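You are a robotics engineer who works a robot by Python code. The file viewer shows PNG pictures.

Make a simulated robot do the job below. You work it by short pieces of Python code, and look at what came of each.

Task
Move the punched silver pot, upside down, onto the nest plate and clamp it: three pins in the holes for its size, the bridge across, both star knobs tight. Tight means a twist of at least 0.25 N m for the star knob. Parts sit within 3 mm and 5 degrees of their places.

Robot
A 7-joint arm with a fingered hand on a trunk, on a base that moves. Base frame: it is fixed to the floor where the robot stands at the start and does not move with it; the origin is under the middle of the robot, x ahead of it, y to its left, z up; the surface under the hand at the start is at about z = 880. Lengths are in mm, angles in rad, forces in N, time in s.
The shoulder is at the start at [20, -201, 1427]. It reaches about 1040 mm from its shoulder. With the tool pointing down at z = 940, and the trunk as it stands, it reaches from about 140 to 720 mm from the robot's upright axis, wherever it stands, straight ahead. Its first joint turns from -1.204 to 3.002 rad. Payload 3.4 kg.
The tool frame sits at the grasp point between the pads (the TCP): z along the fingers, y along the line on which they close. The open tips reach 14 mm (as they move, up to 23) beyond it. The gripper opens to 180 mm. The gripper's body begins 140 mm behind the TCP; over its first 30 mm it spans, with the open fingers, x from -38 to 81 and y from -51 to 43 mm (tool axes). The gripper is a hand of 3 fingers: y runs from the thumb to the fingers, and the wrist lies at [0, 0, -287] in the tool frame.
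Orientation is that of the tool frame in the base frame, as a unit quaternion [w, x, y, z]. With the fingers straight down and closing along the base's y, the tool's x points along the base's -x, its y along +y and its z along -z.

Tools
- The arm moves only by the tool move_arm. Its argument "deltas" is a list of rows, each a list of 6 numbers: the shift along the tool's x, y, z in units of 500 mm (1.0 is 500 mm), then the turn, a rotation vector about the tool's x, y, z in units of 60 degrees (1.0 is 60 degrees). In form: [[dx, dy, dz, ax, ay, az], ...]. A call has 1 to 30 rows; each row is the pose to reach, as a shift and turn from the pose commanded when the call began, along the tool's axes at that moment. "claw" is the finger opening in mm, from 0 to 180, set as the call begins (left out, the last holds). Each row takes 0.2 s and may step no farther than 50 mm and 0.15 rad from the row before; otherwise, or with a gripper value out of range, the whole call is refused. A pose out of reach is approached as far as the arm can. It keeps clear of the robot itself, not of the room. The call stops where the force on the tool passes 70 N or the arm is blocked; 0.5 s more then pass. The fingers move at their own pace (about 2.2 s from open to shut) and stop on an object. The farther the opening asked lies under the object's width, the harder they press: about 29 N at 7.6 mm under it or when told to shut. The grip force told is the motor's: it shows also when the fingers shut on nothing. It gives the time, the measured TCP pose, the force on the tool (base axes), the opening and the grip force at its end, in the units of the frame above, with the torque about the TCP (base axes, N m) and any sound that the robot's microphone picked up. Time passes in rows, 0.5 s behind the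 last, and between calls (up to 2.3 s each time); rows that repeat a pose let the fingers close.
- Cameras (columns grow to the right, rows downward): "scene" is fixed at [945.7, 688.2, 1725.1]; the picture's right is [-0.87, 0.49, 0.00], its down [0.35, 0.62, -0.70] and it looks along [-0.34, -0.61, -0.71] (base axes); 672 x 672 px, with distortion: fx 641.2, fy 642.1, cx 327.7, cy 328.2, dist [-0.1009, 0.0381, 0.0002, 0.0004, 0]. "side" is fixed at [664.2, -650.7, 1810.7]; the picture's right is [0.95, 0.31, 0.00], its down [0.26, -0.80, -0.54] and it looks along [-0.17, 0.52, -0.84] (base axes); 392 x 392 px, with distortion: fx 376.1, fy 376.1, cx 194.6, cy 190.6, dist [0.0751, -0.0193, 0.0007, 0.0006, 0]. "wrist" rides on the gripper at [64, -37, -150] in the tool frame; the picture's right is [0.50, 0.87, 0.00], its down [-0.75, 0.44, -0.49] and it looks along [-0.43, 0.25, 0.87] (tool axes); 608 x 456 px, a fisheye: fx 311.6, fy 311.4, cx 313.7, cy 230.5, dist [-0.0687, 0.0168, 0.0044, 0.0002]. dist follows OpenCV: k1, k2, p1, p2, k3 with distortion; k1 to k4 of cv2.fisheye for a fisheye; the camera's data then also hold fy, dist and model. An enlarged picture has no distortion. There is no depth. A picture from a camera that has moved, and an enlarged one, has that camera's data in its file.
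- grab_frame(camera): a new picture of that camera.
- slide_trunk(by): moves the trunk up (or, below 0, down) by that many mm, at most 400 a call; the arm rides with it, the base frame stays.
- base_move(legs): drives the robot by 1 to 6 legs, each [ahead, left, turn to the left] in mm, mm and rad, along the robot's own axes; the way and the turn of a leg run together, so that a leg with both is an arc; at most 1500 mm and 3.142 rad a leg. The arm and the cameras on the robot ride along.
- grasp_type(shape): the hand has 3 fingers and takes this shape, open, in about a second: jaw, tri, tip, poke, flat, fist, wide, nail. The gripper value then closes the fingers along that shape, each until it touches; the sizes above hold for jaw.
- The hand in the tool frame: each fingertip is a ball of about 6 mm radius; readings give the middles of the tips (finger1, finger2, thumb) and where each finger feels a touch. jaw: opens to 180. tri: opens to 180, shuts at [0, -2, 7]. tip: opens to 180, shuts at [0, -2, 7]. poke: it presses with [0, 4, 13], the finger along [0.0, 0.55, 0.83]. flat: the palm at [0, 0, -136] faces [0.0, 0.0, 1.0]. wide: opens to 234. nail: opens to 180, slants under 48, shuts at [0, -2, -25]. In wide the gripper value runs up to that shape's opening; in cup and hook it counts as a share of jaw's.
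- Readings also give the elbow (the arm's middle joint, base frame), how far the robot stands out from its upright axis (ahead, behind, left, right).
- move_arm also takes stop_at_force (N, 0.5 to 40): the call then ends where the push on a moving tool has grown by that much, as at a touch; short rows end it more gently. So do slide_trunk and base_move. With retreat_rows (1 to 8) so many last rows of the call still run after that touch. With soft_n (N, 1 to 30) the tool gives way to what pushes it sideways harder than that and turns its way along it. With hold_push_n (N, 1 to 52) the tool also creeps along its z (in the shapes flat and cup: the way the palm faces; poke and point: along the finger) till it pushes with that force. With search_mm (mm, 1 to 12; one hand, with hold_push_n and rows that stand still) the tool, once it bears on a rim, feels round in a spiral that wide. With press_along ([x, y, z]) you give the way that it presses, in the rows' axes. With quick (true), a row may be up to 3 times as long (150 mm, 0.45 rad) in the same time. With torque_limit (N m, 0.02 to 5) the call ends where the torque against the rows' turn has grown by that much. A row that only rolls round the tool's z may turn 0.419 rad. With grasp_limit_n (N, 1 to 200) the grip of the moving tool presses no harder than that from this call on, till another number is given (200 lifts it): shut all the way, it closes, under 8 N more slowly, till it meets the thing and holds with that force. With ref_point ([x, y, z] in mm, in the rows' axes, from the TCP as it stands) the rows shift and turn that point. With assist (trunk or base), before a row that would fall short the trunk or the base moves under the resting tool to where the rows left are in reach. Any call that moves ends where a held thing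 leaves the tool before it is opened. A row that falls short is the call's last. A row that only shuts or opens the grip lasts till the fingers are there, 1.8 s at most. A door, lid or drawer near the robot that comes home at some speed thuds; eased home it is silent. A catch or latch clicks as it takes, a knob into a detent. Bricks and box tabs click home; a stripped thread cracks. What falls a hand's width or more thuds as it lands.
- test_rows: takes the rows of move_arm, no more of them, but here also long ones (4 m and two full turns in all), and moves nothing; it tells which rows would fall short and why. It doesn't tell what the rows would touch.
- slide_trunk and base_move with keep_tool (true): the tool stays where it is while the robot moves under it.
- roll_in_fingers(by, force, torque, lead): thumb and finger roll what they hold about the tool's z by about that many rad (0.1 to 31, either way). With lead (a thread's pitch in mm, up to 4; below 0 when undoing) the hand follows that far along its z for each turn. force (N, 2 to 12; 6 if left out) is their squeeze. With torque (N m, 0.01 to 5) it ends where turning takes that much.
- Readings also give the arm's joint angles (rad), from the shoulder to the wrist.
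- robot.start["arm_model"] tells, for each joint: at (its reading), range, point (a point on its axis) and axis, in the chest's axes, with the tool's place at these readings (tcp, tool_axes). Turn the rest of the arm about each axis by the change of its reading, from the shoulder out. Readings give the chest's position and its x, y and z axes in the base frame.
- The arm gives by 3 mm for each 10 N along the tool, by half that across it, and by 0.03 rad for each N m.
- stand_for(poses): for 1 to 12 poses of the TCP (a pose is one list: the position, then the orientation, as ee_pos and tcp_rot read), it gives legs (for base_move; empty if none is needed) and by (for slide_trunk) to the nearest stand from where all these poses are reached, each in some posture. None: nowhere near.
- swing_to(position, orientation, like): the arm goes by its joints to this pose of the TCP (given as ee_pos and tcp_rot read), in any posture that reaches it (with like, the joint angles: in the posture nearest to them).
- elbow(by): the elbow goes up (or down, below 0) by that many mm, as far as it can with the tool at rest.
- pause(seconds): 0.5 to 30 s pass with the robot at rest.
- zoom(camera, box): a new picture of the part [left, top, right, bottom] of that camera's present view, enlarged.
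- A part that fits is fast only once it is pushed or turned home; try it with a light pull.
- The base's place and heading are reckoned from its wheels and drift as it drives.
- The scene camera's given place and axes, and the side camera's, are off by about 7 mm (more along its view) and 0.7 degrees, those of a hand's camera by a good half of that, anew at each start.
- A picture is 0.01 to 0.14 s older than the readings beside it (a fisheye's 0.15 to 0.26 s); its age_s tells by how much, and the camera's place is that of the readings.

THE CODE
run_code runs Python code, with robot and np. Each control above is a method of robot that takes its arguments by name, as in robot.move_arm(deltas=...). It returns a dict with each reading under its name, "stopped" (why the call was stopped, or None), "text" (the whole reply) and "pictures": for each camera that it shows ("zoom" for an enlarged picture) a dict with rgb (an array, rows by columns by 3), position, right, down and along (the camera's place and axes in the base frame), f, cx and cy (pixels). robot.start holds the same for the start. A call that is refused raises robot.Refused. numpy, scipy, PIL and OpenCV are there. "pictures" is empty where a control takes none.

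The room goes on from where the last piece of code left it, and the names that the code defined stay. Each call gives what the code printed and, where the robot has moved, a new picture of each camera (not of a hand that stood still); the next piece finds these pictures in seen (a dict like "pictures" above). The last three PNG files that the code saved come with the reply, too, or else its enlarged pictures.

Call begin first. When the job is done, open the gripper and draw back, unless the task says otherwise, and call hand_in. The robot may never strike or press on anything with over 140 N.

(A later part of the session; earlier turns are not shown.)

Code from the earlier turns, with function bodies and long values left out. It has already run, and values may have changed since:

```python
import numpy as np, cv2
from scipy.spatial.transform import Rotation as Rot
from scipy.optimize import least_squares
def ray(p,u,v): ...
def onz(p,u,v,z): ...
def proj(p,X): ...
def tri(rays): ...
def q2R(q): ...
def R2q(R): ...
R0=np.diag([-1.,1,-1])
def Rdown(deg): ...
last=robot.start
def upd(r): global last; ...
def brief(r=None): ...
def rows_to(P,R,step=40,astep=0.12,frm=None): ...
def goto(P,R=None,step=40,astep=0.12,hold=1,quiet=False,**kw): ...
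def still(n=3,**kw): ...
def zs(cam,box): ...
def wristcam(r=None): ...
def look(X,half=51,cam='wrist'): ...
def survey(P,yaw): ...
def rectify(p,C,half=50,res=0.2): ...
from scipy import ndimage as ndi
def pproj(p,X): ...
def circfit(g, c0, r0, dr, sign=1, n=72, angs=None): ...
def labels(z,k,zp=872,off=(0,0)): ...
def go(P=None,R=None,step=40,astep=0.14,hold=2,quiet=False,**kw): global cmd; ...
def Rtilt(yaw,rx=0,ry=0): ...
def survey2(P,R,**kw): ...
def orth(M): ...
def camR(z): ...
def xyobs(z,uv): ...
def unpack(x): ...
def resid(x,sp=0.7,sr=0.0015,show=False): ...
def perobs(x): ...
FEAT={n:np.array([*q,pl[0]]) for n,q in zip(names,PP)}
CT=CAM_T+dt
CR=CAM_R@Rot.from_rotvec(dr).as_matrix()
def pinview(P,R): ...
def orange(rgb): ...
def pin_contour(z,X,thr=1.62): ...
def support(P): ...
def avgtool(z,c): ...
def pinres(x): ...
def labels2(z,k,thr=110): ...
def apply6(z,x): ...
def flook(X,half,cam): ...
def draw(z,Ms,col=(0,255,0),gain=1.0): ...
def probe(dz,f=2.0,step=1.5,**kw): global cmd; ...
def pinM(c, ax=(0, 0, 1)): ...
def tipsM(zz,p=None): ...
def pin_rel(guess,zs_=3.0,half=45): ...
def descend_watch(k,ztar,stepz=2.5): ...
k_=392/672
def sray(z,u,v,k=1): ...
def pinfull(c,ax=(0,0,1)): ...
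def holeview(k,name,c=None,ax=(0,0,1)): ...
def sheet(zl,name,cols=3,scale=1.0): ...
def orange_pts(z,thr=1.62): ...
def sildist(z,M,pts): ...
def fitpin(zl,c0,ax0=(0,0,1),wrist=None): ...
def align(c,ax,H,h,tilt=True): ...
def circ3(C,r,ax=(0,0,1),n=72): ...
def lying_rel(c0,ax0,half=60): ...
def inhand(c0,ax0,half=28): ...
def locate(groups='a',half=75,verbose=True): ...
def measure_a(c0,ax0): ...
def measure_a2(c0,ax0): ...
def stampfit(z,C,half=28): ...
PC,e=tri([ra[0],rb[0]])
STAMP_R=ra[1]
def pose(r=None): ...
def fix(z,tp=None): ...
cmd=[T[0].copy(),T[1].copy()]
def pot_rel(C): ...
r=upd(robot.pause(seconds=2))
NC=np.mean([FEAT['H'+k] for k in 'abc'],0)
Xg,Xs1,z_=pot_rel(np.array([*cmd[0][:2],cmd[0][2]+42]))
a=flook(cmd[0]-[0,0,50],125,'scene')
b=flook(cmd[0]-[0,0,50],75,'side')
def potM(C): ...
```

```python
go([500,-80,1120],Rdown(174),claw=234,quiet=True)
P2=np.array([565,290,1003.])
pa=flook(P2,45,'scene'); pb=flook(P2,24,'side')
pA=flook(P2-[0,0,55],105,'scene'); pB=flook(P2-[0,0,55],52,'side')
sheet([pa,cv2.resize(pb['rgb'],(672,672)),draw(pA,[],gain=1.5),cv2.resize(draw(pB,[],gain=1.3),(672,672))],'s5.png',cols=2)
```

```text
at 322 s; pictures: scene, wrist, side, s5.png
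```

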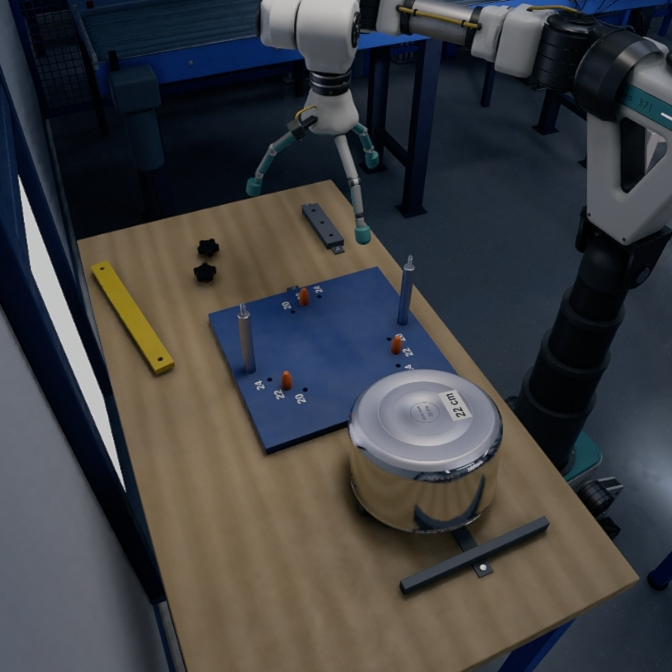

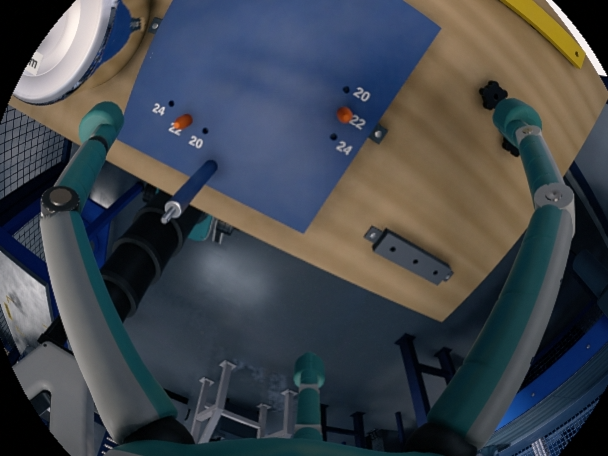

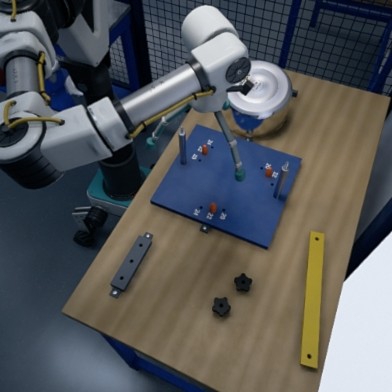

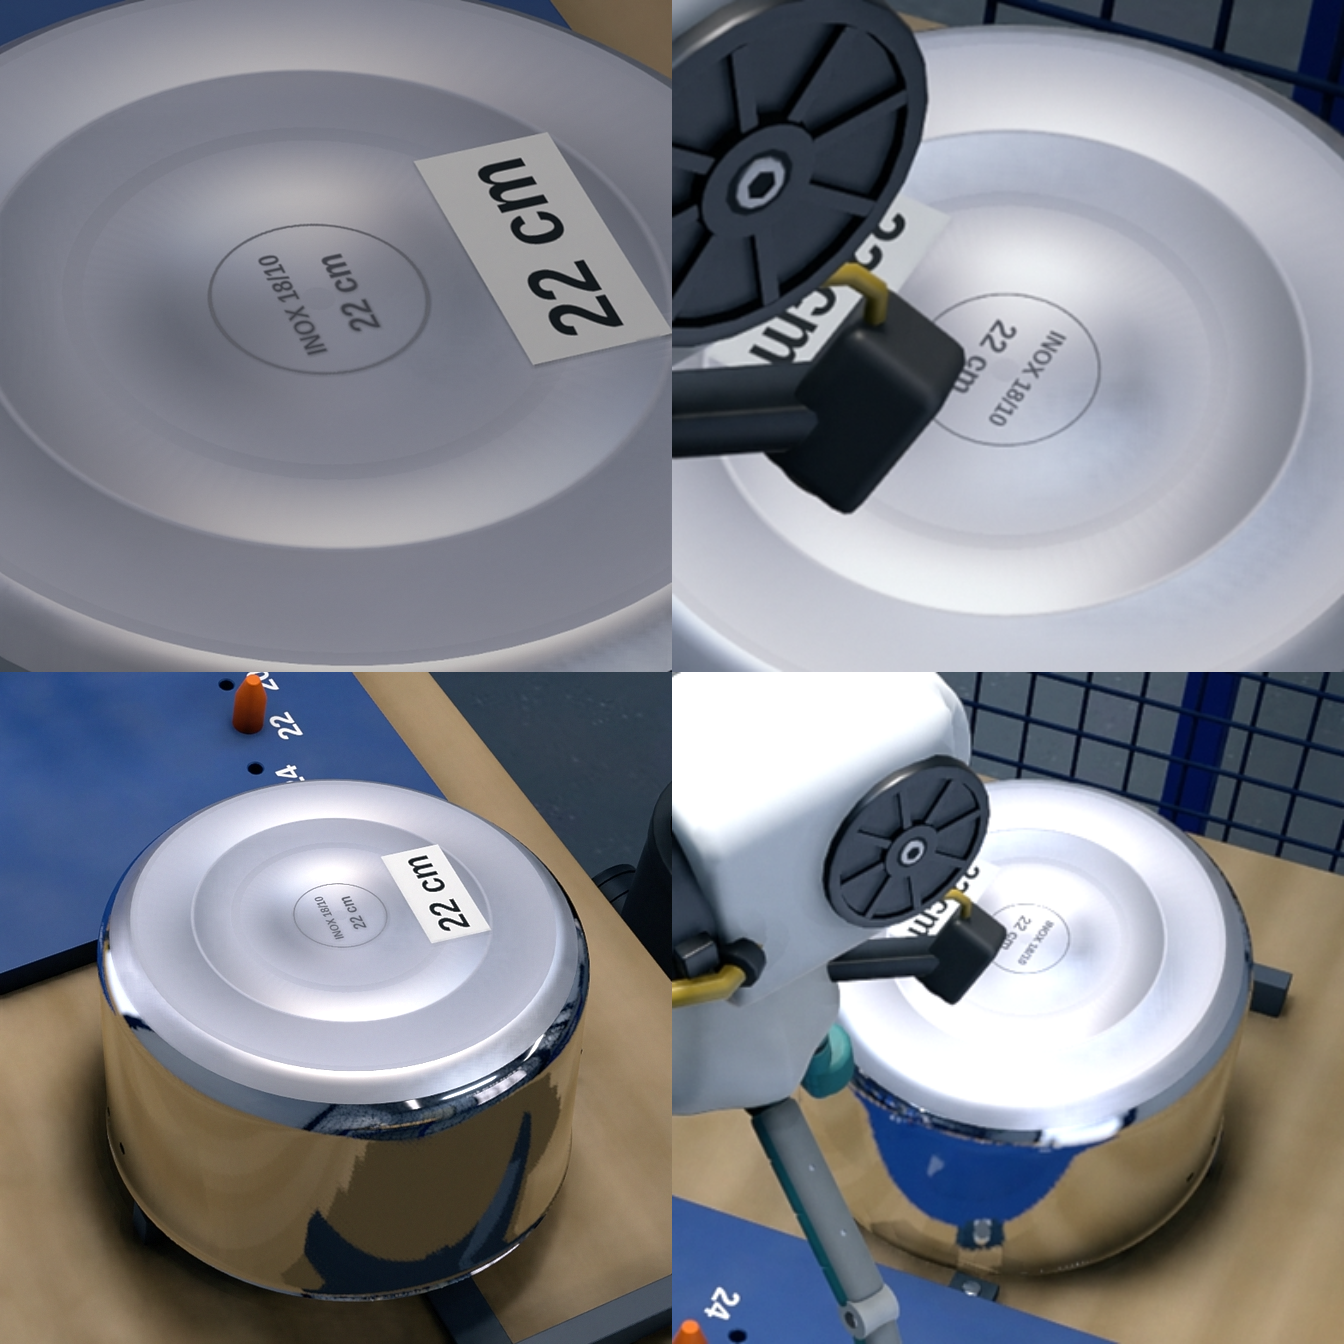

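```python
go([450,-230,1120],Rdown(174),quiet=True)
C0,e=tri([ray(pa,319.5,298),sray(pb,1006-672,370,k_)]); print(C0,e)
def ringpts(z,C,r,n,dr,kind,N=120,sig=1.2):
    g=ndi.gaussian_filter(z['rgb'].astype(float).mean(2),sig)
    rs_=np.arange(r-dr,r+dr,0.05); UV=np.stack([pproj(z,circ3(C,q,n,N)) for q in rs_],1)
    pr_=ndi.map_coordinates(g,[UV[...,1],UV[...,0]],order=1,cval=np.nan)
    if kind=='dark': sc_=ndi.gaussian_filter1d(pr_,5,axis=1,order=2)
    else: sc_=abs(ndi.gaussian_filter1d(pr_,5,axis=1,order=1))
    ok=~np.isnan(sc_).any(1); k=np.nan_to_num(sc_).argmax(1)
    return UV[np.arange(N),k][ok]
def onplane(z,uv,C,n):
    d=np.outer((uv[:,0]-z['cx'])/z['f'],z['right'])+np.outer((uv[:,1]-z['cy'])/z['f'],z['down'])+z['along']
    return z['position']+d*(((C-z['position'])@n)/(d@n))[:,None]
def potfit(zl,C,n,rings,free=False,drs=(4,2,1.2)):
    x=np.r_[C,n[0]/n[2],n[1]/n[2],np.ravel([(r,h) for r,h,_ in rings])]
    def un(x): n=np.array([x[3],x[4],1.]); return x[:3],n/np.linalg.norm(n),x[5:].reshape(-1,2)
    x00=x.copy()
    for dr in drs:
        C,n,rh=un(x); ob=[(z,i,ringpts(z,C+n*rh[i,1],rh[i,0],n,dr,rings[i][2])) for z in zl for i in range(len(rings))]
        def rs(x):
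            C,n,rh=un(x); o=[(np.linalg.norm(onplane(z,uv,C+n*rh[i,1],n)-(C+n*rh[i,1]),axis=1)-rh[i,0])/0.15 for z,i,uv in ob if len(uv)]
            w=np.full(len(x)-5,100.); 
            if free: w[2:]=0.3
            return np.r_[np.concatenate(o),(x[5:]-x00[5:])*w]
        for fs_ in (4,1): s_=least_squares(rs,x,loss='cauchy',f_scale=fs_,x_scale=[1,1,1,.02,.02]+[1]*(len(x)-5)); x=s_.x
    C,n,rh=un(x); print('pot',C,'lean deg',np.degrees(n[:2]),rh.ravel(),'inl',round(np.mean(abs(s_.fun)<2),2)); return C,n,rh
pa=flook(C0,75,'scene'); pb=flook(C0,36,'side')
C2,n2,_=potfit([pa,pb],C0,np.array([0,-0.14,1]),[(STAMP_R,0,'dark')],drs=(2,1))
C2,n2,rh=potfit([pa,pb],C2,n2,[(STAMP_R,0,'dark'),(65,0,'edge')],free=True)
def potM(C,n=(0,0,1)): n=np.array(n); return [circ3(C,STAMP_R,n,30),circ3(C+rh[1,1]*n,rh[1,0],n,60),circ3(C,94,n,100),circ3(C-130*n,110,n,160)]
pA=flook(C2-[0,0,55],105,'scene'); pB=flook(C2-[0,0,55],52,'side')
sheet([draw(pA,potM(C2,n2),gain=1.3),cv2.resize(draw(pB,potM(C2,n2),gain=1.1),(672,672))],'s5.png',cols=2)
print(circ3(C2-130*n2,110,n2)[:,2].min())
```

```text
[ 554.16  282.09 1006.49] [0.04, 0.04]
pot [ 554.34  281.9  1006.74] lean deg [ -1.12 -10.88] [20.47 -0.  ] inl 0.73
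pot [ 553.85  282.08 1006.7 ] lean deg [ -1.5  -10.88] [20.47 -0.   65.78  0.83] inl 0.54
858.0370844907463
at 324 s; pictures: scene, wrist, side, s5.png
```

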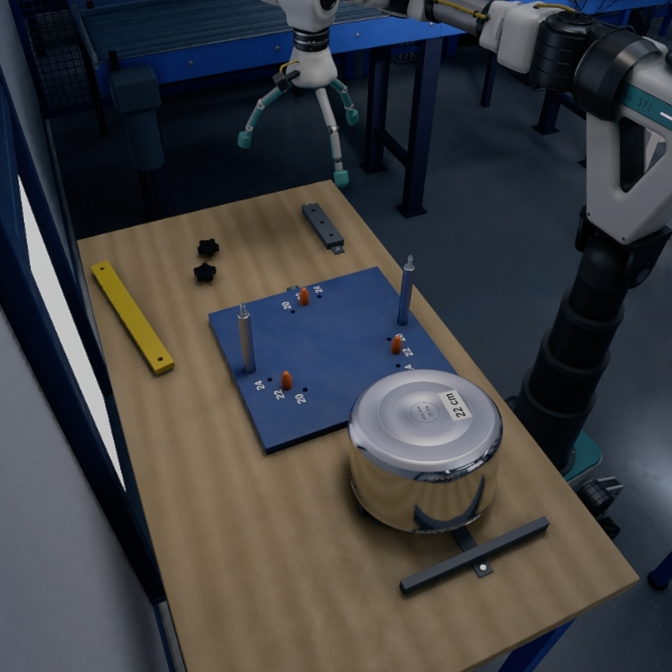

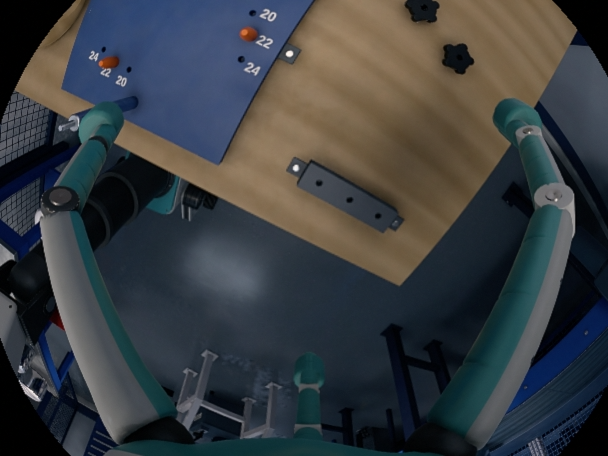

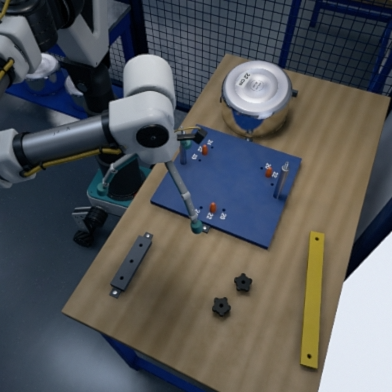

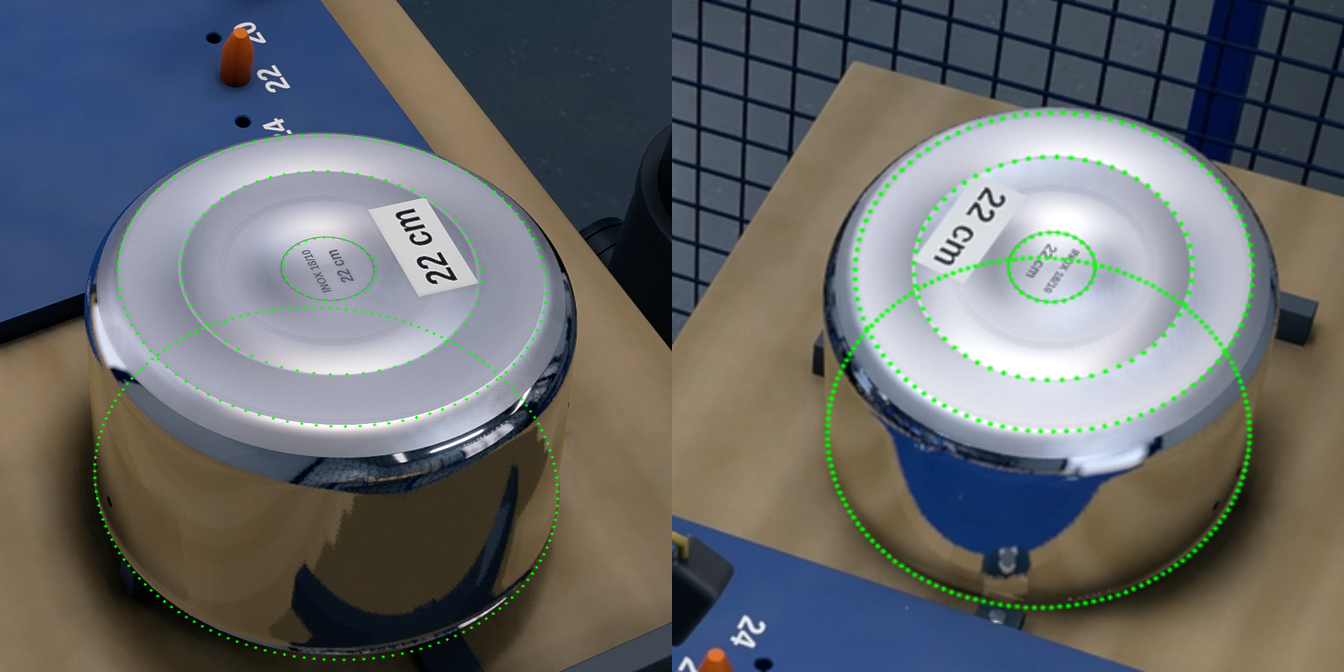

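```python
RINGS=[(STAMP_R,0,'dark'),(65.8,0.8,'edge')]
Rp=Rot.align_vectors([n2],[[0,0,1]])[0].as_matrix()@Rdown(174)
go([520,100,1130],Rdown(174),quiet=True)
go(C2+90*n2,Rp,quiet=True,step=30)
go(C2+30*n2,Rp,step=15,hold=3)
def pot_tool(Cg,ng,half=135):
    z_=fix(look(Cg,half),(cmd[0],cmd[1]))
    # coarse: stamp in the guessed plane
    C,n,_=potfit([z_],Cg,ng,RINGS[:1],drs=(7,3,1.5))
    C,n,_=potfit([z_],C,ng,RINGS,drs=(3,1.5))
    print('   in tool',cmd[1].T@(C-cmd[0]),np.degrees((cmd[1].T@n)[:2])); return C,n,z_
Cc,nc,z_=pot_tool(C2+[0,4,0],n2)
sheet([draw(z_,potM(Cc,nc)[:3])],'s5.png',cols=1)
```

```text
t 329.9 p [ 553.95  275.3  1034.2 ] rot [ -1.57 -16.21 173.27] F [-0.3, 0.4, 0.4] T [-0.01, 0.04, -0.03] w 232.9 gf 0.1 stop None
   err [ 0.89 -1.08 -1.94] [-0.34 -0.08 -0.  ]
Traceback (most recent call last):
  File "code59", line 13, in <module>
    Cc,nc,z_=pot_tool(C2+[0,4,0],n2)
             ~~~~~~~~^^^^^^^^^^^^^^^
  File "code59", line 10, in pot_tool
    C,n,_=potfit([z_],Cg,ng,RINGS[:1],drs=(7,3,1.5))
          ~~~~~~^^^^^^^^^^^^^^^^^^^^^^^^^^^^^^^^^^^^
  File "code58", line 26, in potfit
    for fs_ in (4,1): s_=least_squares(rs,x,loss='cauchy',f_scale=fs_,x_scale=[1,1,1,.02,.02]+[1]*(len(x)-5)); x=s_.x
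                         ~~~~~~~~~~~~~^^^^^^^^^^^^^^^^^^^^^^^^^^^^^^^^^^^^^^^^^^^^^^^^^^^^^^^^^^^^^^^^^^^^^^^
  File "code58", line 25, in rs
    return np.r_[np.concatenate(o),(x[5:]-x00[5:])*w]
                 ~~~~~~~~~~~~~~^^^
ValueError: need at least one array to concatenate
at 330 s; pictures: scene, wrist, side, 501_zoom.png
```

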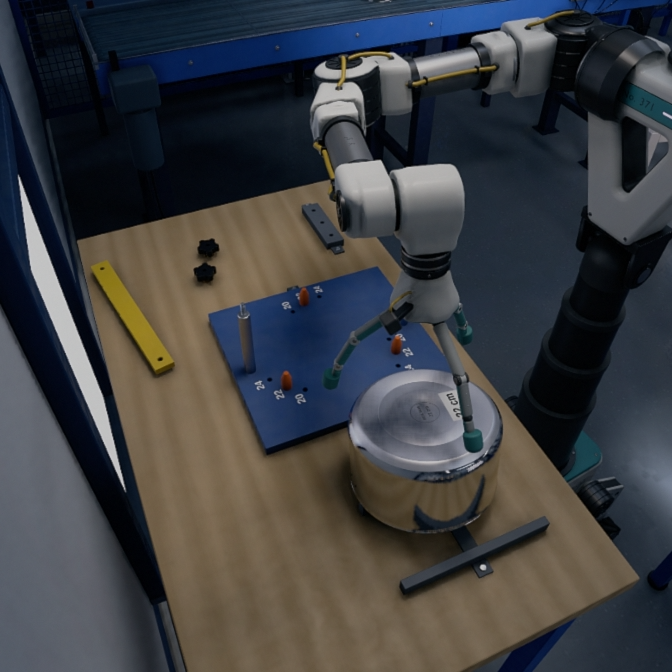

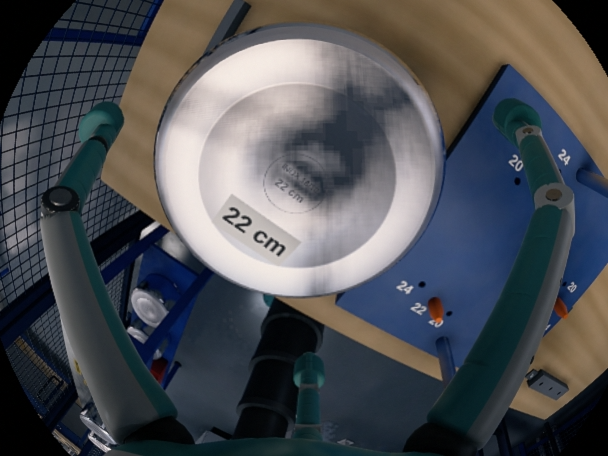

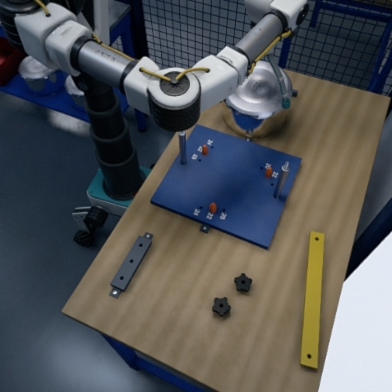

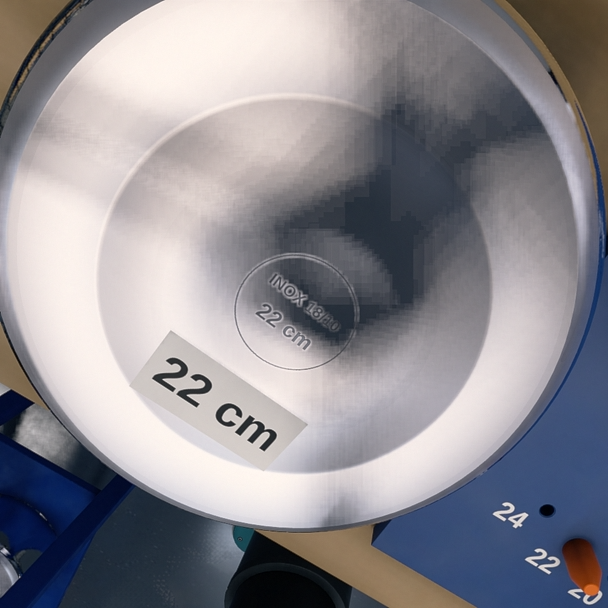

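```python
def intool(z):
    """picture in a frame fixed to the tool: X=-x_tool, Y=y_tool, Z=-z_tool (up)"""
    o=dict(z); o['position']=R0@CT; Rc=R0@CR; o['right'],o['down'],o['along']=Rc.T; return o
def pot_tool(g):
    g=np.array(g,float)
    z_=intool(look(cmd[0]+cmd[1]@R0@g,70 if g[2]<10 else 85)); (o,d),r_,e=stampfit(z_,g,33); X=o+d*(g[2]-o[2])/d[2]; Xs=o+(X-o)*STAMP_R/r_
    print('   stamp in hand frame',Xs,'r',round(r_,2),'e',round(e,2)); return Xs,z_
g,z_=pot_tool([-2,-6,-32])
go(cmd[0]+cmd[1]@R0@np.array([g[0],g[1],-14]),hold=3,step=7)
g,z_=pot_tool([0,0,g[2]+14])
sheet([draw(z_,[circ3(g,STAMP_R)])],'s5.png',cols=1)
```

```text
stamp in hand frame [  3.54  -7.54 -34.05] r 20.24 e 0.11
t 331.2 p [ 551.35  287.   1022.6 ] rot [ -1.57 -16.38 173.26] F [-0.3, -0.1, -0.2] T [0.01, -0.01, -0.01] w 232.9 gf 0.1 stop None
   err [ 0.67  0.23 -1.22] [-0.23 -0.09 -0.  ]
   stamp in hand frame [ -0.1    1.06 -20.15] r 20.45 e 0.14
at 331 s; pictures: scene, wrist, side, s5.png
```

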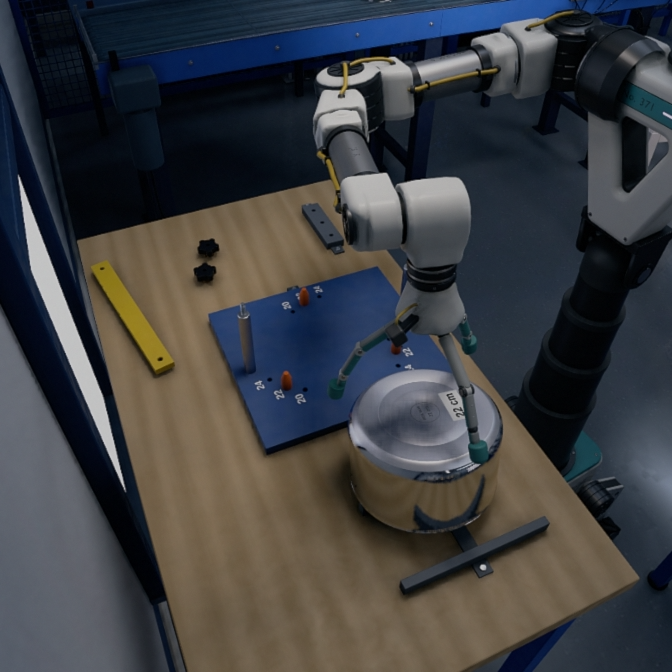

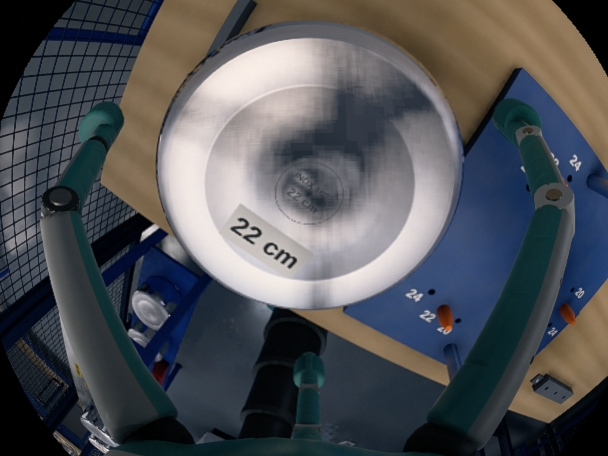

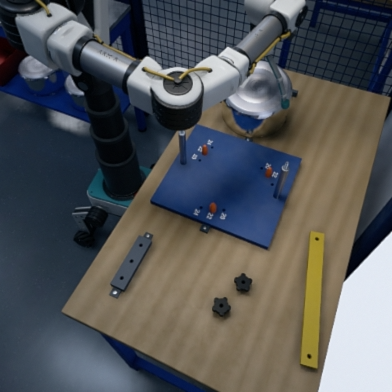

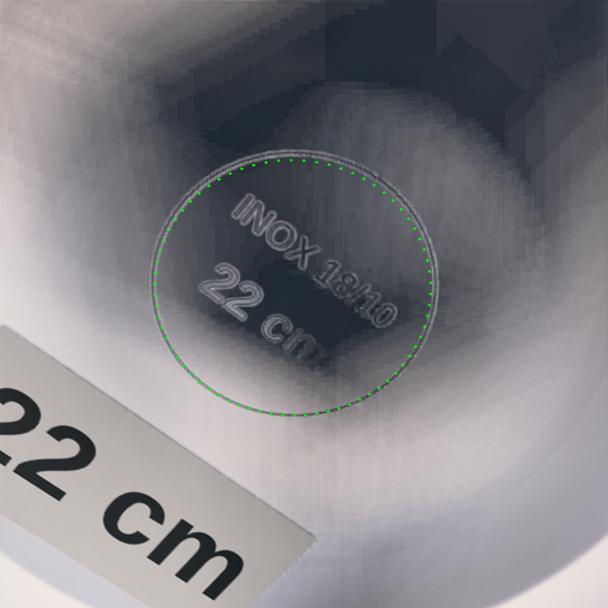

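```python
def probe_tool(d,f=3.0,step=2.0,**kw):
    global cmd
    d=np.array(d,float); n=int(np.ceil(np.linalg.norm(d)/step))
    rows=[list(map(float,np.r_[d*(i/n)/500,0,0,0])) for i in range(1,n+1)]
    p0=pose()[0]
    r=upd(robot.move_arm(deltas=rows,stop_at_force=f,**kw)); u=cmd[1]@d/np.linalg.norm(d)
    if r['stopped']: cmd=[cmd[0]+u*((pose()[0]-p0)@u),cmd[1]]
    else: cmd=[cmd[0]+cmd[1]@d,cmd[1]]
    brief(r); return r
def mf(r=None):
    r=r or last; return r.get('mean force',r['wrist_force'])
go(cmd[0]+cmd[1]@R0@np.array([-2,0,0]),hold=1,quiet=True)
r=probe_tool([0,0,52],3.0,3.0); print(r.get('touch'))
r=still(6,claw=150,grasp_limit_n=4); brief(); print(r['fingertips'],r.get('touch'),mf())
P_grip=cmd[0].copy()
for i in range(6):
    go(cmd[0]+[0,0,1.0],hold=3,quiet=True); print(i+1,mf(),last['gripper_force'],last['fingertips'][2],last.get('touch'))
```

```text
t 335.8 p [554.25 295.5  973.  ] rot [ -1.57 -16.38 173.26] F [0.4, 0.4, 0.5] T [-0.01, -0.02, -0.05] w 232.9 gf 0.1 stop None
None
t 337.6 p [555.15 295.7  974.  ] rot [ -1.74 -16.9  173.21] F [0.3, 1.0, 3.2] T [0.14, -0.09, -0.03] w 213.5 gf 4.6 stop None
[[100.3, 58.4, -4.6], [-100.0, 58.2, -5.7], [-0.2, -116.5, -4.8]] [[95.0, 55.4, -13.0], [-94.3, 54.1, -15.4], [0.0, -108.1, -14.3]] [0.33, 0.62, 2.3]
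1 [0.11, 1.16, 1.07] 3.9 [-0.2, -116.5, -4.8] [[94.5, 54.6, -12.8], [-94.5, 54.2, -15.2], [0.7, -108.1, -14.5]]
2 [-0.07, 1.84, 1.25] 3.8 [-0.2, -116.5, -4.8] [[95.3, 54.9, -13.4], [-95.0, 54.1, -15.1], [-0.4, -108.3, -15.1]]
3 [-0.06, 1.69, -1.43] 4.3 [0.3, -115.3, -4.0] [[94.9, 55.4, -13.4], [-94.4, 54.0, -13.8], [-0.1, -108.0, -13.3]]
4 [-1.13, 0.79, -2.04] 3.6 [0.3, -115.3, -4.0] [[94.8, 55.3, -13.5], [-94.8, 54.9, -14.0], [0.0, -107.9, -12.7]]
5 [-0.43, 0.67, -2.66] 4.2 [0.3, -115.3, -4.0] [[94.9, 54.4, -12.6], [-95.0, 55.4, -13.0], [-0.8, -108.6, -12.2]]
6 [0.54, 0.0, -3.21] 4.1 [0.3, -115.3, -4.0] [[94.6, 54.2, -10.7], [-95.0, 54.5, -12.4], [0.3, -107.6, -10.0]]
at 344 s; pictures: scene, wrist, side
```

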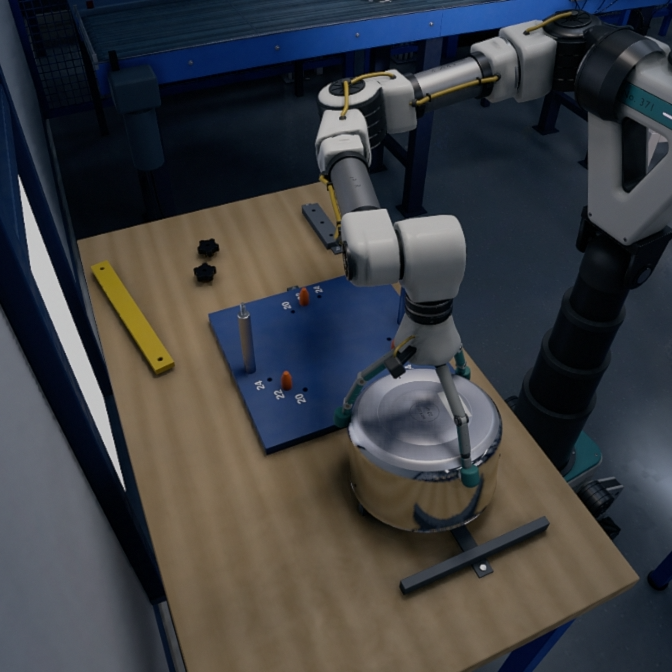

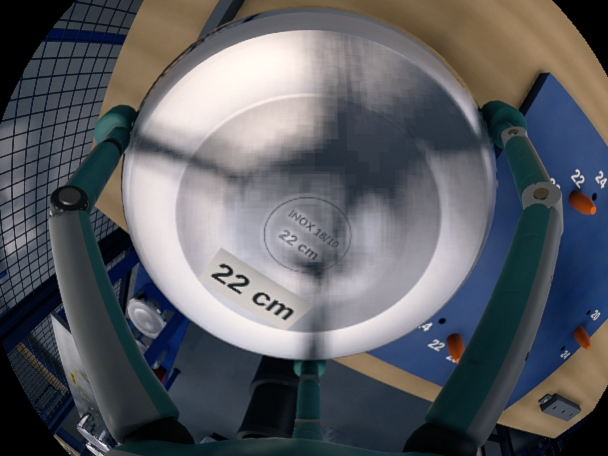

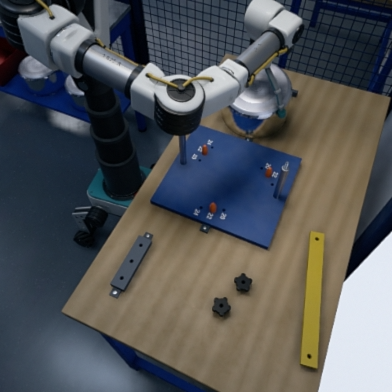

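```python
r=still(3,claw=234)
go(P_grip+cmd[1]@np.array([0,0,4.]),step=4,hold=1,quiet=True)
r=still(4,claw=150,grasp_limit_n=8)
r=still(4,claw=0,grasp_limit_n=200); brief(); print(r['fingertips'],r.get('touch'))
def held():
    ok=last['stopped'] is None and last.get('touch') is not None and all(t is not None for t in last['touch']) and mf()[2]<-8
    print('   held',ok,mf(),last.get('touch'),last['gripper_width']); return ok
go(cmd[0]+[0,0,16],step=2.5,hold=3)
if held():
    go([cmd[0][0]+3,cmd[0][1]+14,985],Rdown(174),step=4,astep=0.02,hold=3); held()
a=flook(cmd[0]-[0,0,20],125,'scene'); b=flook(cmd[0]-[0,0,20],65,'side')
sheet([draw(a,[],gain=1.5),cv2.resize(draw(b,[],gain=1.3),(672,672))],'s5.png',cols=2)
```

```text
t 349.2 p [555.05 296.4  969.9 ] rot [ -1.57 -17.08 173.19] F [0.2, -0.7, 3.0] T [0.23, -0.03, -0.01] w 221.1 gf 28.9 stop None
[[98.7, 57.6, -5.5], [-97.7, 56.4, -5.0], [0.1, -114.9, -6.1]] [[95.4, 54.8, -17.6], [-94.3, 54.4, -20.3], [0.2, -108.2, -18.4]]
t 351.3 p [555.65 296.5  984.6 ] rot [ -1.57 -16.38 173.26] F [-0.5, -0.5, -11.4] T [0.04, 0.05, 0.01] w 221.1 gf 28.9 stop None
   err [ 1.52 -0.69 -0.27] [-0.23 -0.09 -0.  ]
   held True [0.45, 0.25, -10.26] [[95.2, 54.9, -17.0], [-93.6, 54.9, -19.3], [0.2, -108.2, -16.6]] 221.1
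t 354.2 p [558.55 311.9  985.1 ] rot [ -0.17  -0.17 174.15] F [0.1, -0.5, -10.5] T [0.01, 0.01, -0.01] w 221.0 gf 28.3 stop None
   err [1.42 0.71 0.1 ] [ 0.11 -0.12  0.16]
   held True [0.07, 0.31, -10.97] [[95.6, 54.9, -16.4], [-95.7, 55.0, -18.7], [-0.4, -109.0, -15.3]] 221.0
at 354 s; pictures: scene, wrist, side, s5.png
```

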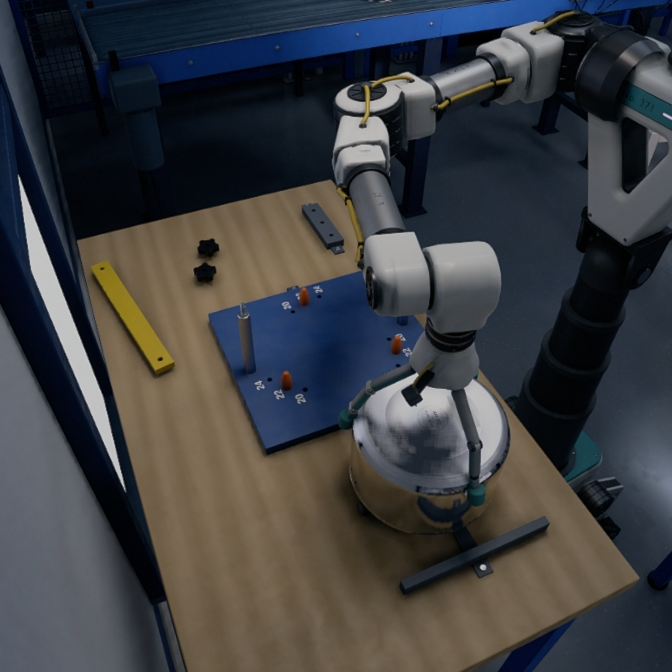

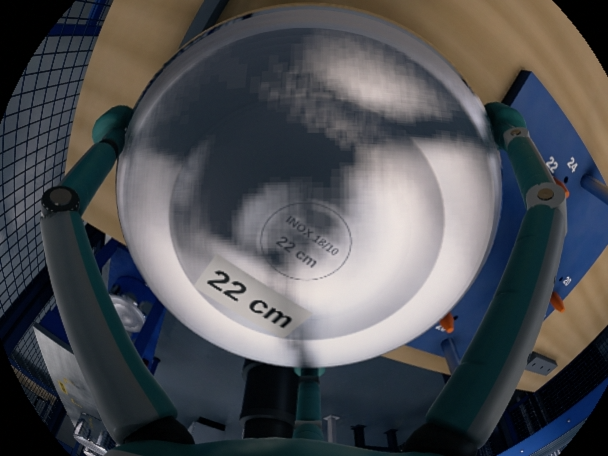

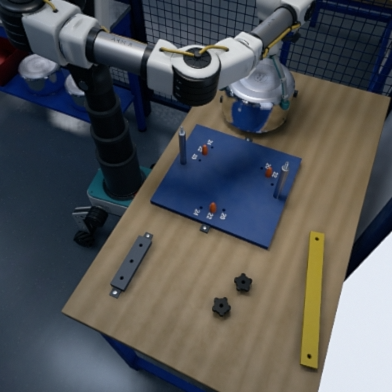

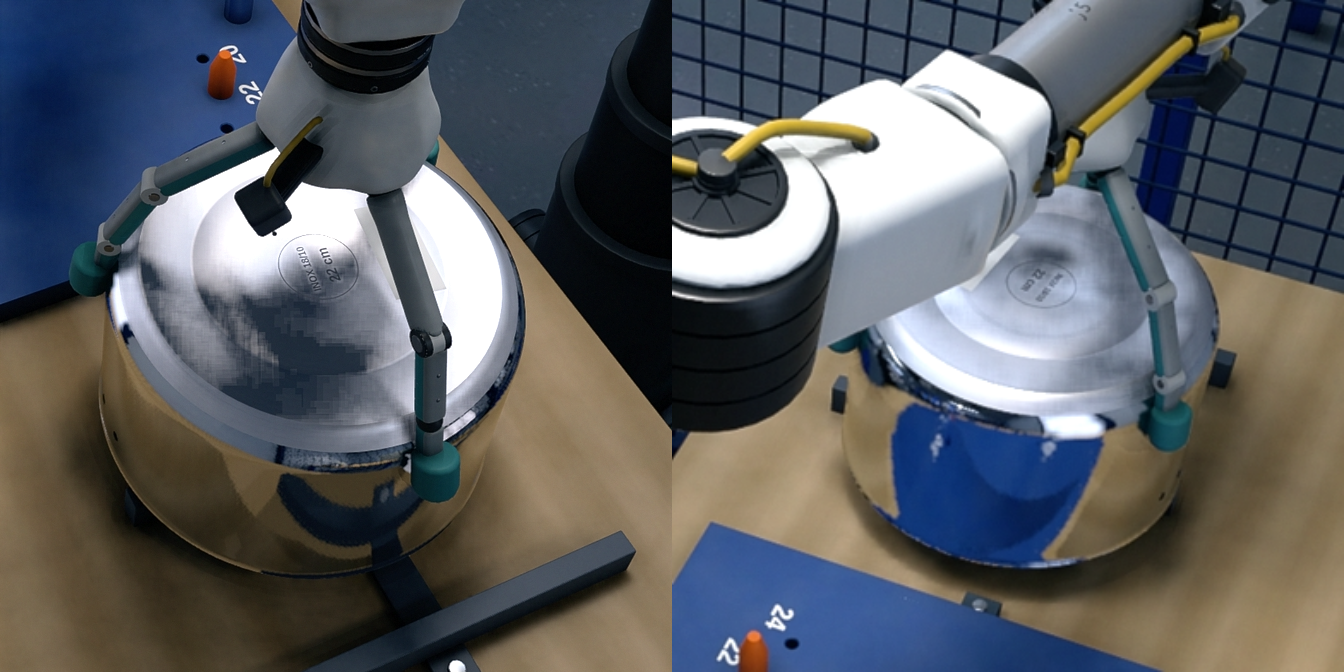

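```python
ok=True
for P in ([562,250,987],[565,185,987],[565,180,1020],[559,110,1020],[554,55,1020],[NC[0],NC[1]+2,1020]):
    go(P,step=7,hold=2,quiet=True); ok=held()
    if not ok: print(last['text']); break
brief()
Cg=cmd[0]+[0,0,36]
a=flook(Cg,60,'scene'); b=flook(Cg,36,'side')
ra=stampfit(a,Cg,32); rb=stampfit(b,Cg,32); Cm,e=tri([ra[0],rb[0]]); print(Cm,e,ra[1:],rb[1:],'vs nest',Cm-NC)
def potM(C,n=(0,0,1)): n=np.array(n); return [circ3(C,STAMP_R,n,30),circ3(C+0.8*n,65.8,n,60),circ3(C-126.5*n,110,n,160)]
a=flook(Cg-[0,0,70],105,'scene'); b=flook(Cg-[0,0,70],62,'side')
sheet([draw(a,potM(Cm),gain=1.5),cv2.resize(draw(b,potM(Cm),gain=1.3),(672,672))],'s5.png',cols=2)
```

```text
held True [-0.43, -0.05, -11.0] [[95.4, 55.4, -16.6], [-94.1, 54.5, -18.8], [0.9, -109.1, -17.2]] 221.0
   held True [0.09, -0.04, -10.8] [[95.0, 55.3, -17.2], [-94.8, 55.0, -19.0], [0.7, -107.9, -15.6]] 221.0
   held True [0.1, 0.38, -10.26] [[93.9, 55.4, -17.3], [-95.3, 54.1, -18.7], [-0.2, -107.8, -14.8]] 221.0
   held True [0.2, 0.29, -11.17] [[95.4, 55.2, -17.4], [-94.7, 56.2, -18.9], [0.2, -108.5, -15.5]] 221.0
   held True [-0.13, 0.01, -10.79] [[94.8, 54.5, -16.8], [-95.3, 54.7, -18.4], [-0.1, -107.9, -14.6]] 221.0
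   held True [0.23, -0.28, -10.6] [[95.0, 54.6, -17.3], [-94.9, 54.6, -18.1], [-0.2, -108.2, -15.5]] 221.0
t 369.1 p [ 550.75    4.6  1019.2 ] rot [  0.     0.17 174.15] F [0.1, 0.1, -10.3] T [-0.02, -0.01, 0.02] w 221.0 gf 28.9 stop None
[ 550.49   -0.42 1055.29] [0.3, 0.3] (np.float64(20.624852555175107), np.float64(0.16292433482232413)) (np.float64(20.379093978020062), np.float64(0.11039190585708383)) vs nest [  0.75  -4.3  173.65]
at 369 s; pictures: scene, wrist, side, s5.png
```

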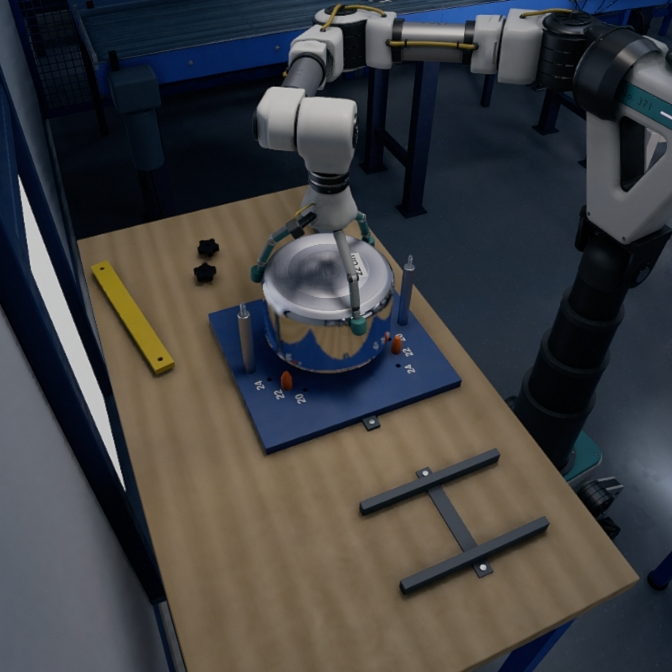

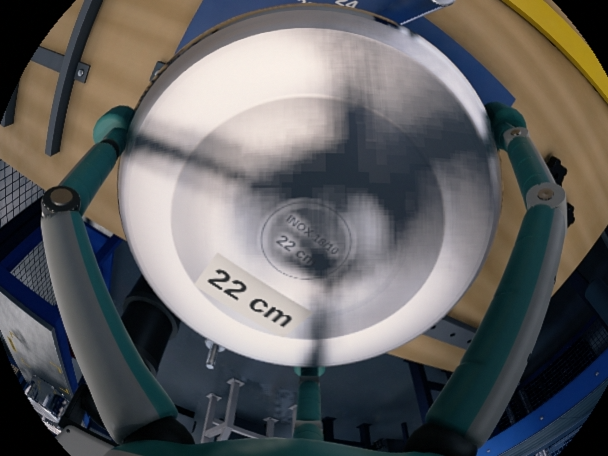

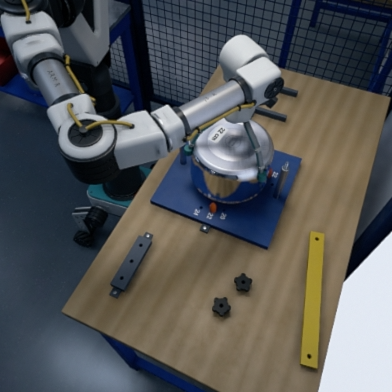

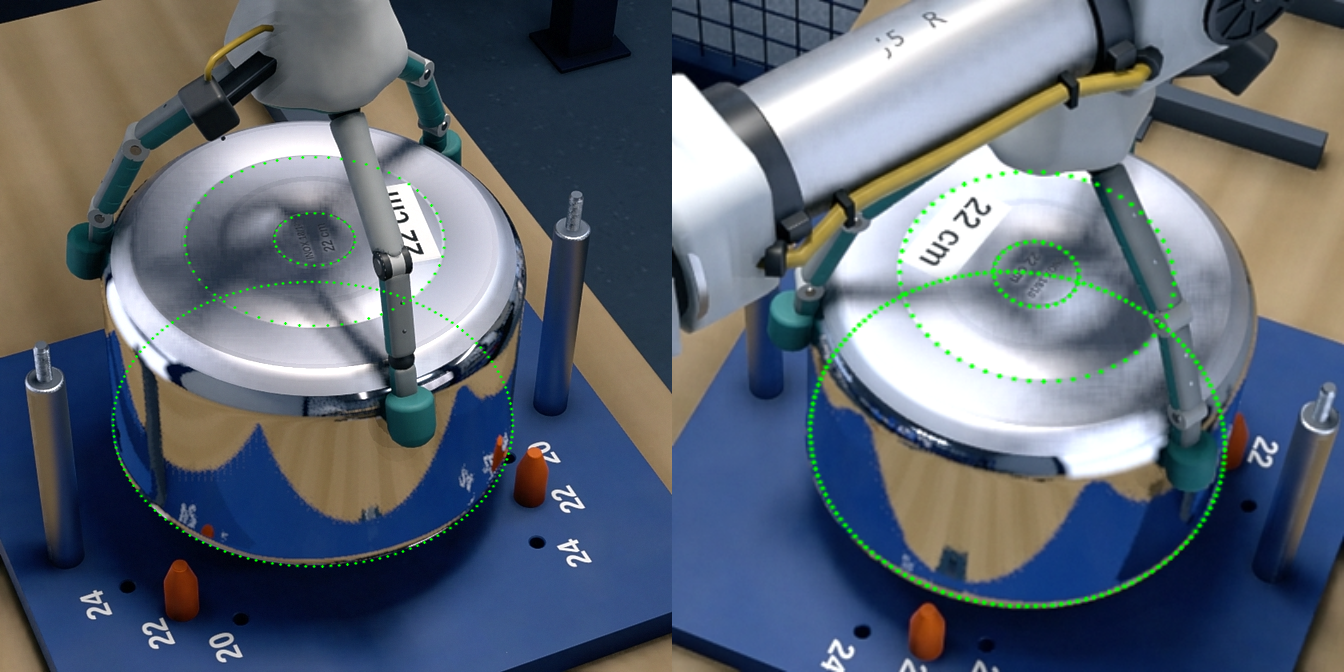

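```python
go(cmd[0]+[-0.75,4.3,-7],step=3,hold=3,quiet=True); held()
def potm(Cg):
    a=flook(Cg,60,'scene'); b=flook(Cg,36,'side')
    ra=stampfit(a,Cg,28); rb=stampfit(b,Cg,28); Cm,e=tri([ra[0],rb[0]]); print('pot vs nest',Cm-NC,e,np.round(ra[1:],2),np.round(rb[1:],2)); return Cm
Cm=potm(NC+[0,0,166.6])
if np.linalg.norm((Cm-NC)[:2])<3:
    go(cmd[0]-[*(Cm-NC)[:2],1],hold=1,quiet=True)
    r=probe(-44,5.0,2.0); print(r.get('touch'))
    Cm=potm(cmd[0]+[0,0,35])
a=flook(Cm-[0,0,70],105,'scene'); b=flook(Cm-[0,0,70],62,'side')
sheet([draw(a,potM(Cm),gain=1.5),cv2.resize(draw(b,potM(Cm),gain=1.3),(672,672))],'s5.png',cols=2)
```

```text
held True [-0.03, 0.21, -11.01] [[95.5, 54.3, -16.8], [-94.6, 54.8, -18.9], [-0.6, -108.2, -14.6]] 221.1
pot vs nest [  0.23  -0.65 167.43] [0.32, 0.32] [20.66  0.15] [20.43  0.11]
t 376.1 p [550.15   9.   974.1 ] rot [ -0.17  -0.52 174.27] F [1.1, -0.4, -8.2] T [0.21, -0.07, -0.03] w 221.1 gf 29.3 stop stopped in row 22: the force on the tool changed by as much as was asked; the commanded pose now lies on the row's line, as far along as the tool got
[[95.0, 55.2, -17.0], [-94.0, 55.4, -17.9], [-0.3, -108.3, -13.7]]
pot vs nest [ -0.54  -0.98 127.7 ] [0.23, 0.23] [20.6   0.09] [20.48  0.05]
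at 376 s; pictures: scene, wrist, side, s5.png
```

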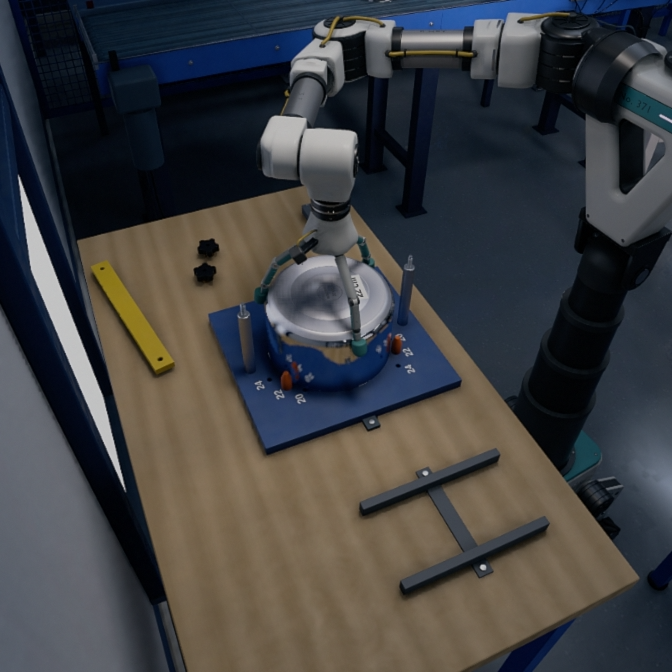

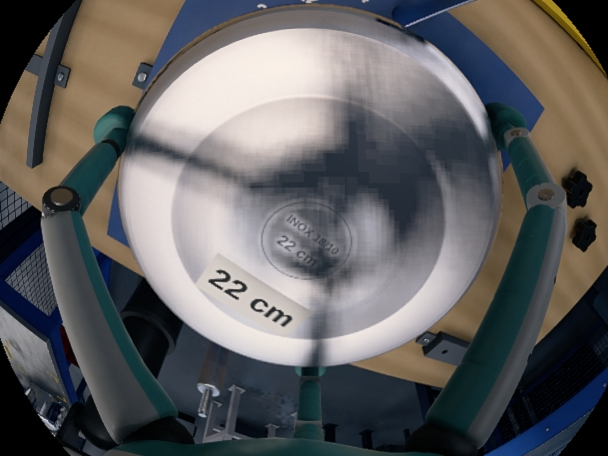

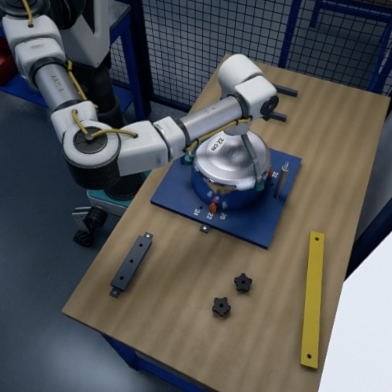

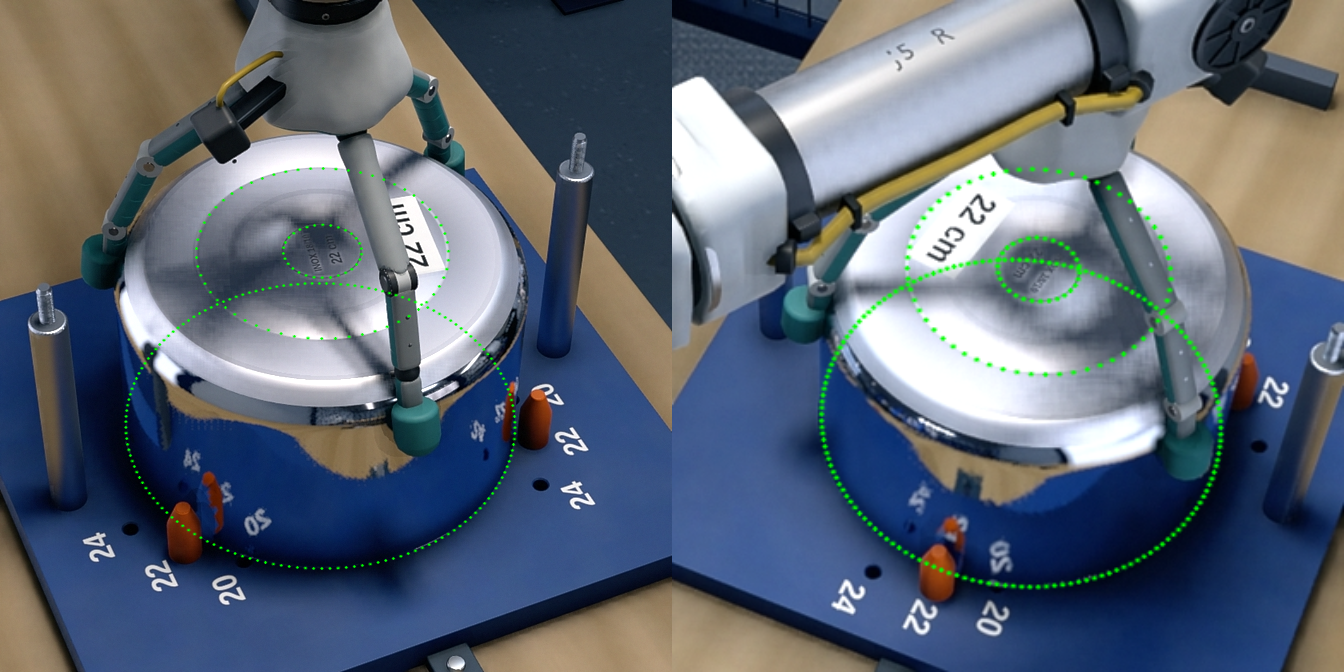

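```python
for i in range(6):
    go(cmd[0]+[0,0,-1.2],hold=3,quiet=True); print(mf(),last['torque'])
    if mf()[2]>-1: break
r=still(4,claw=234); brief(); print(r.get('touch'))
r=probe(50,4.0,4.0)
go([cmd[0][0],cmd[0][1],1120],step=25,quiet=True)
go([520,-220,1120],quiet=True)
Cm=potm(NC+[0,0,126.5])
Cf,nf,_=potfit([flook(Cm,75,'scene'),flook(Cm,42,'side')],Cm,np.array([0,0,1.]),RINGS,drs=(2,1.2)); print(Cf-NC)
a=flook(Cm-[0,0,70],105,'scene'); b=flook(Cm-[0,0,70],62,'side')
sheet([draw(a,[],gain=1.5),cv2.resize(draw(b,[],gain=1.3),(672,672))],'s5.png',cols=2)
```

```text
[0.61, -0.42, -7.45] [0.32, -0.13, -0.01]
[0.68, -1.09, -5.51] [0.5, -0.17, -0.07]
[0.11, -2.17, -3.37] [0.63, -0.2, -0.04]
[-0.04, -2.81, -1.23] [0.57, -0.17, -0.03]
[-0.64, -3.32, 1.19] [0.61, -0.12, -0.03]
t 383.6 p [548.85   8.3  971.6 ] rot [ -0.52  -2.09 174.14] F [0.4, -0.2, -0.4] T [0.01, 0.02, -0.01] w 233.5 gf 0.1 stop None
None
t 386.7 p [ 548.45   11.1  1018.3 ] rot [  0.     0.   173.93] F [0.3, -0.1, 0.4] T [0.01, 0.01, 0.02] w 233.5 gf 0.1 stop None
pot vs nest [ -1.68  -1.85 126.48] [0.24, 0.24] [20.5   0.02] [20.51  0.05]
pot [ 547.9     2.02 1008.03] lean deg [-0.18  0.12] [20.47  0.   65.68  0.8 ] inl 0.63
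[ -1.84  -1.87 126.4 ]
at 391 s; pictures: scene, wrist, side, s5.png
```

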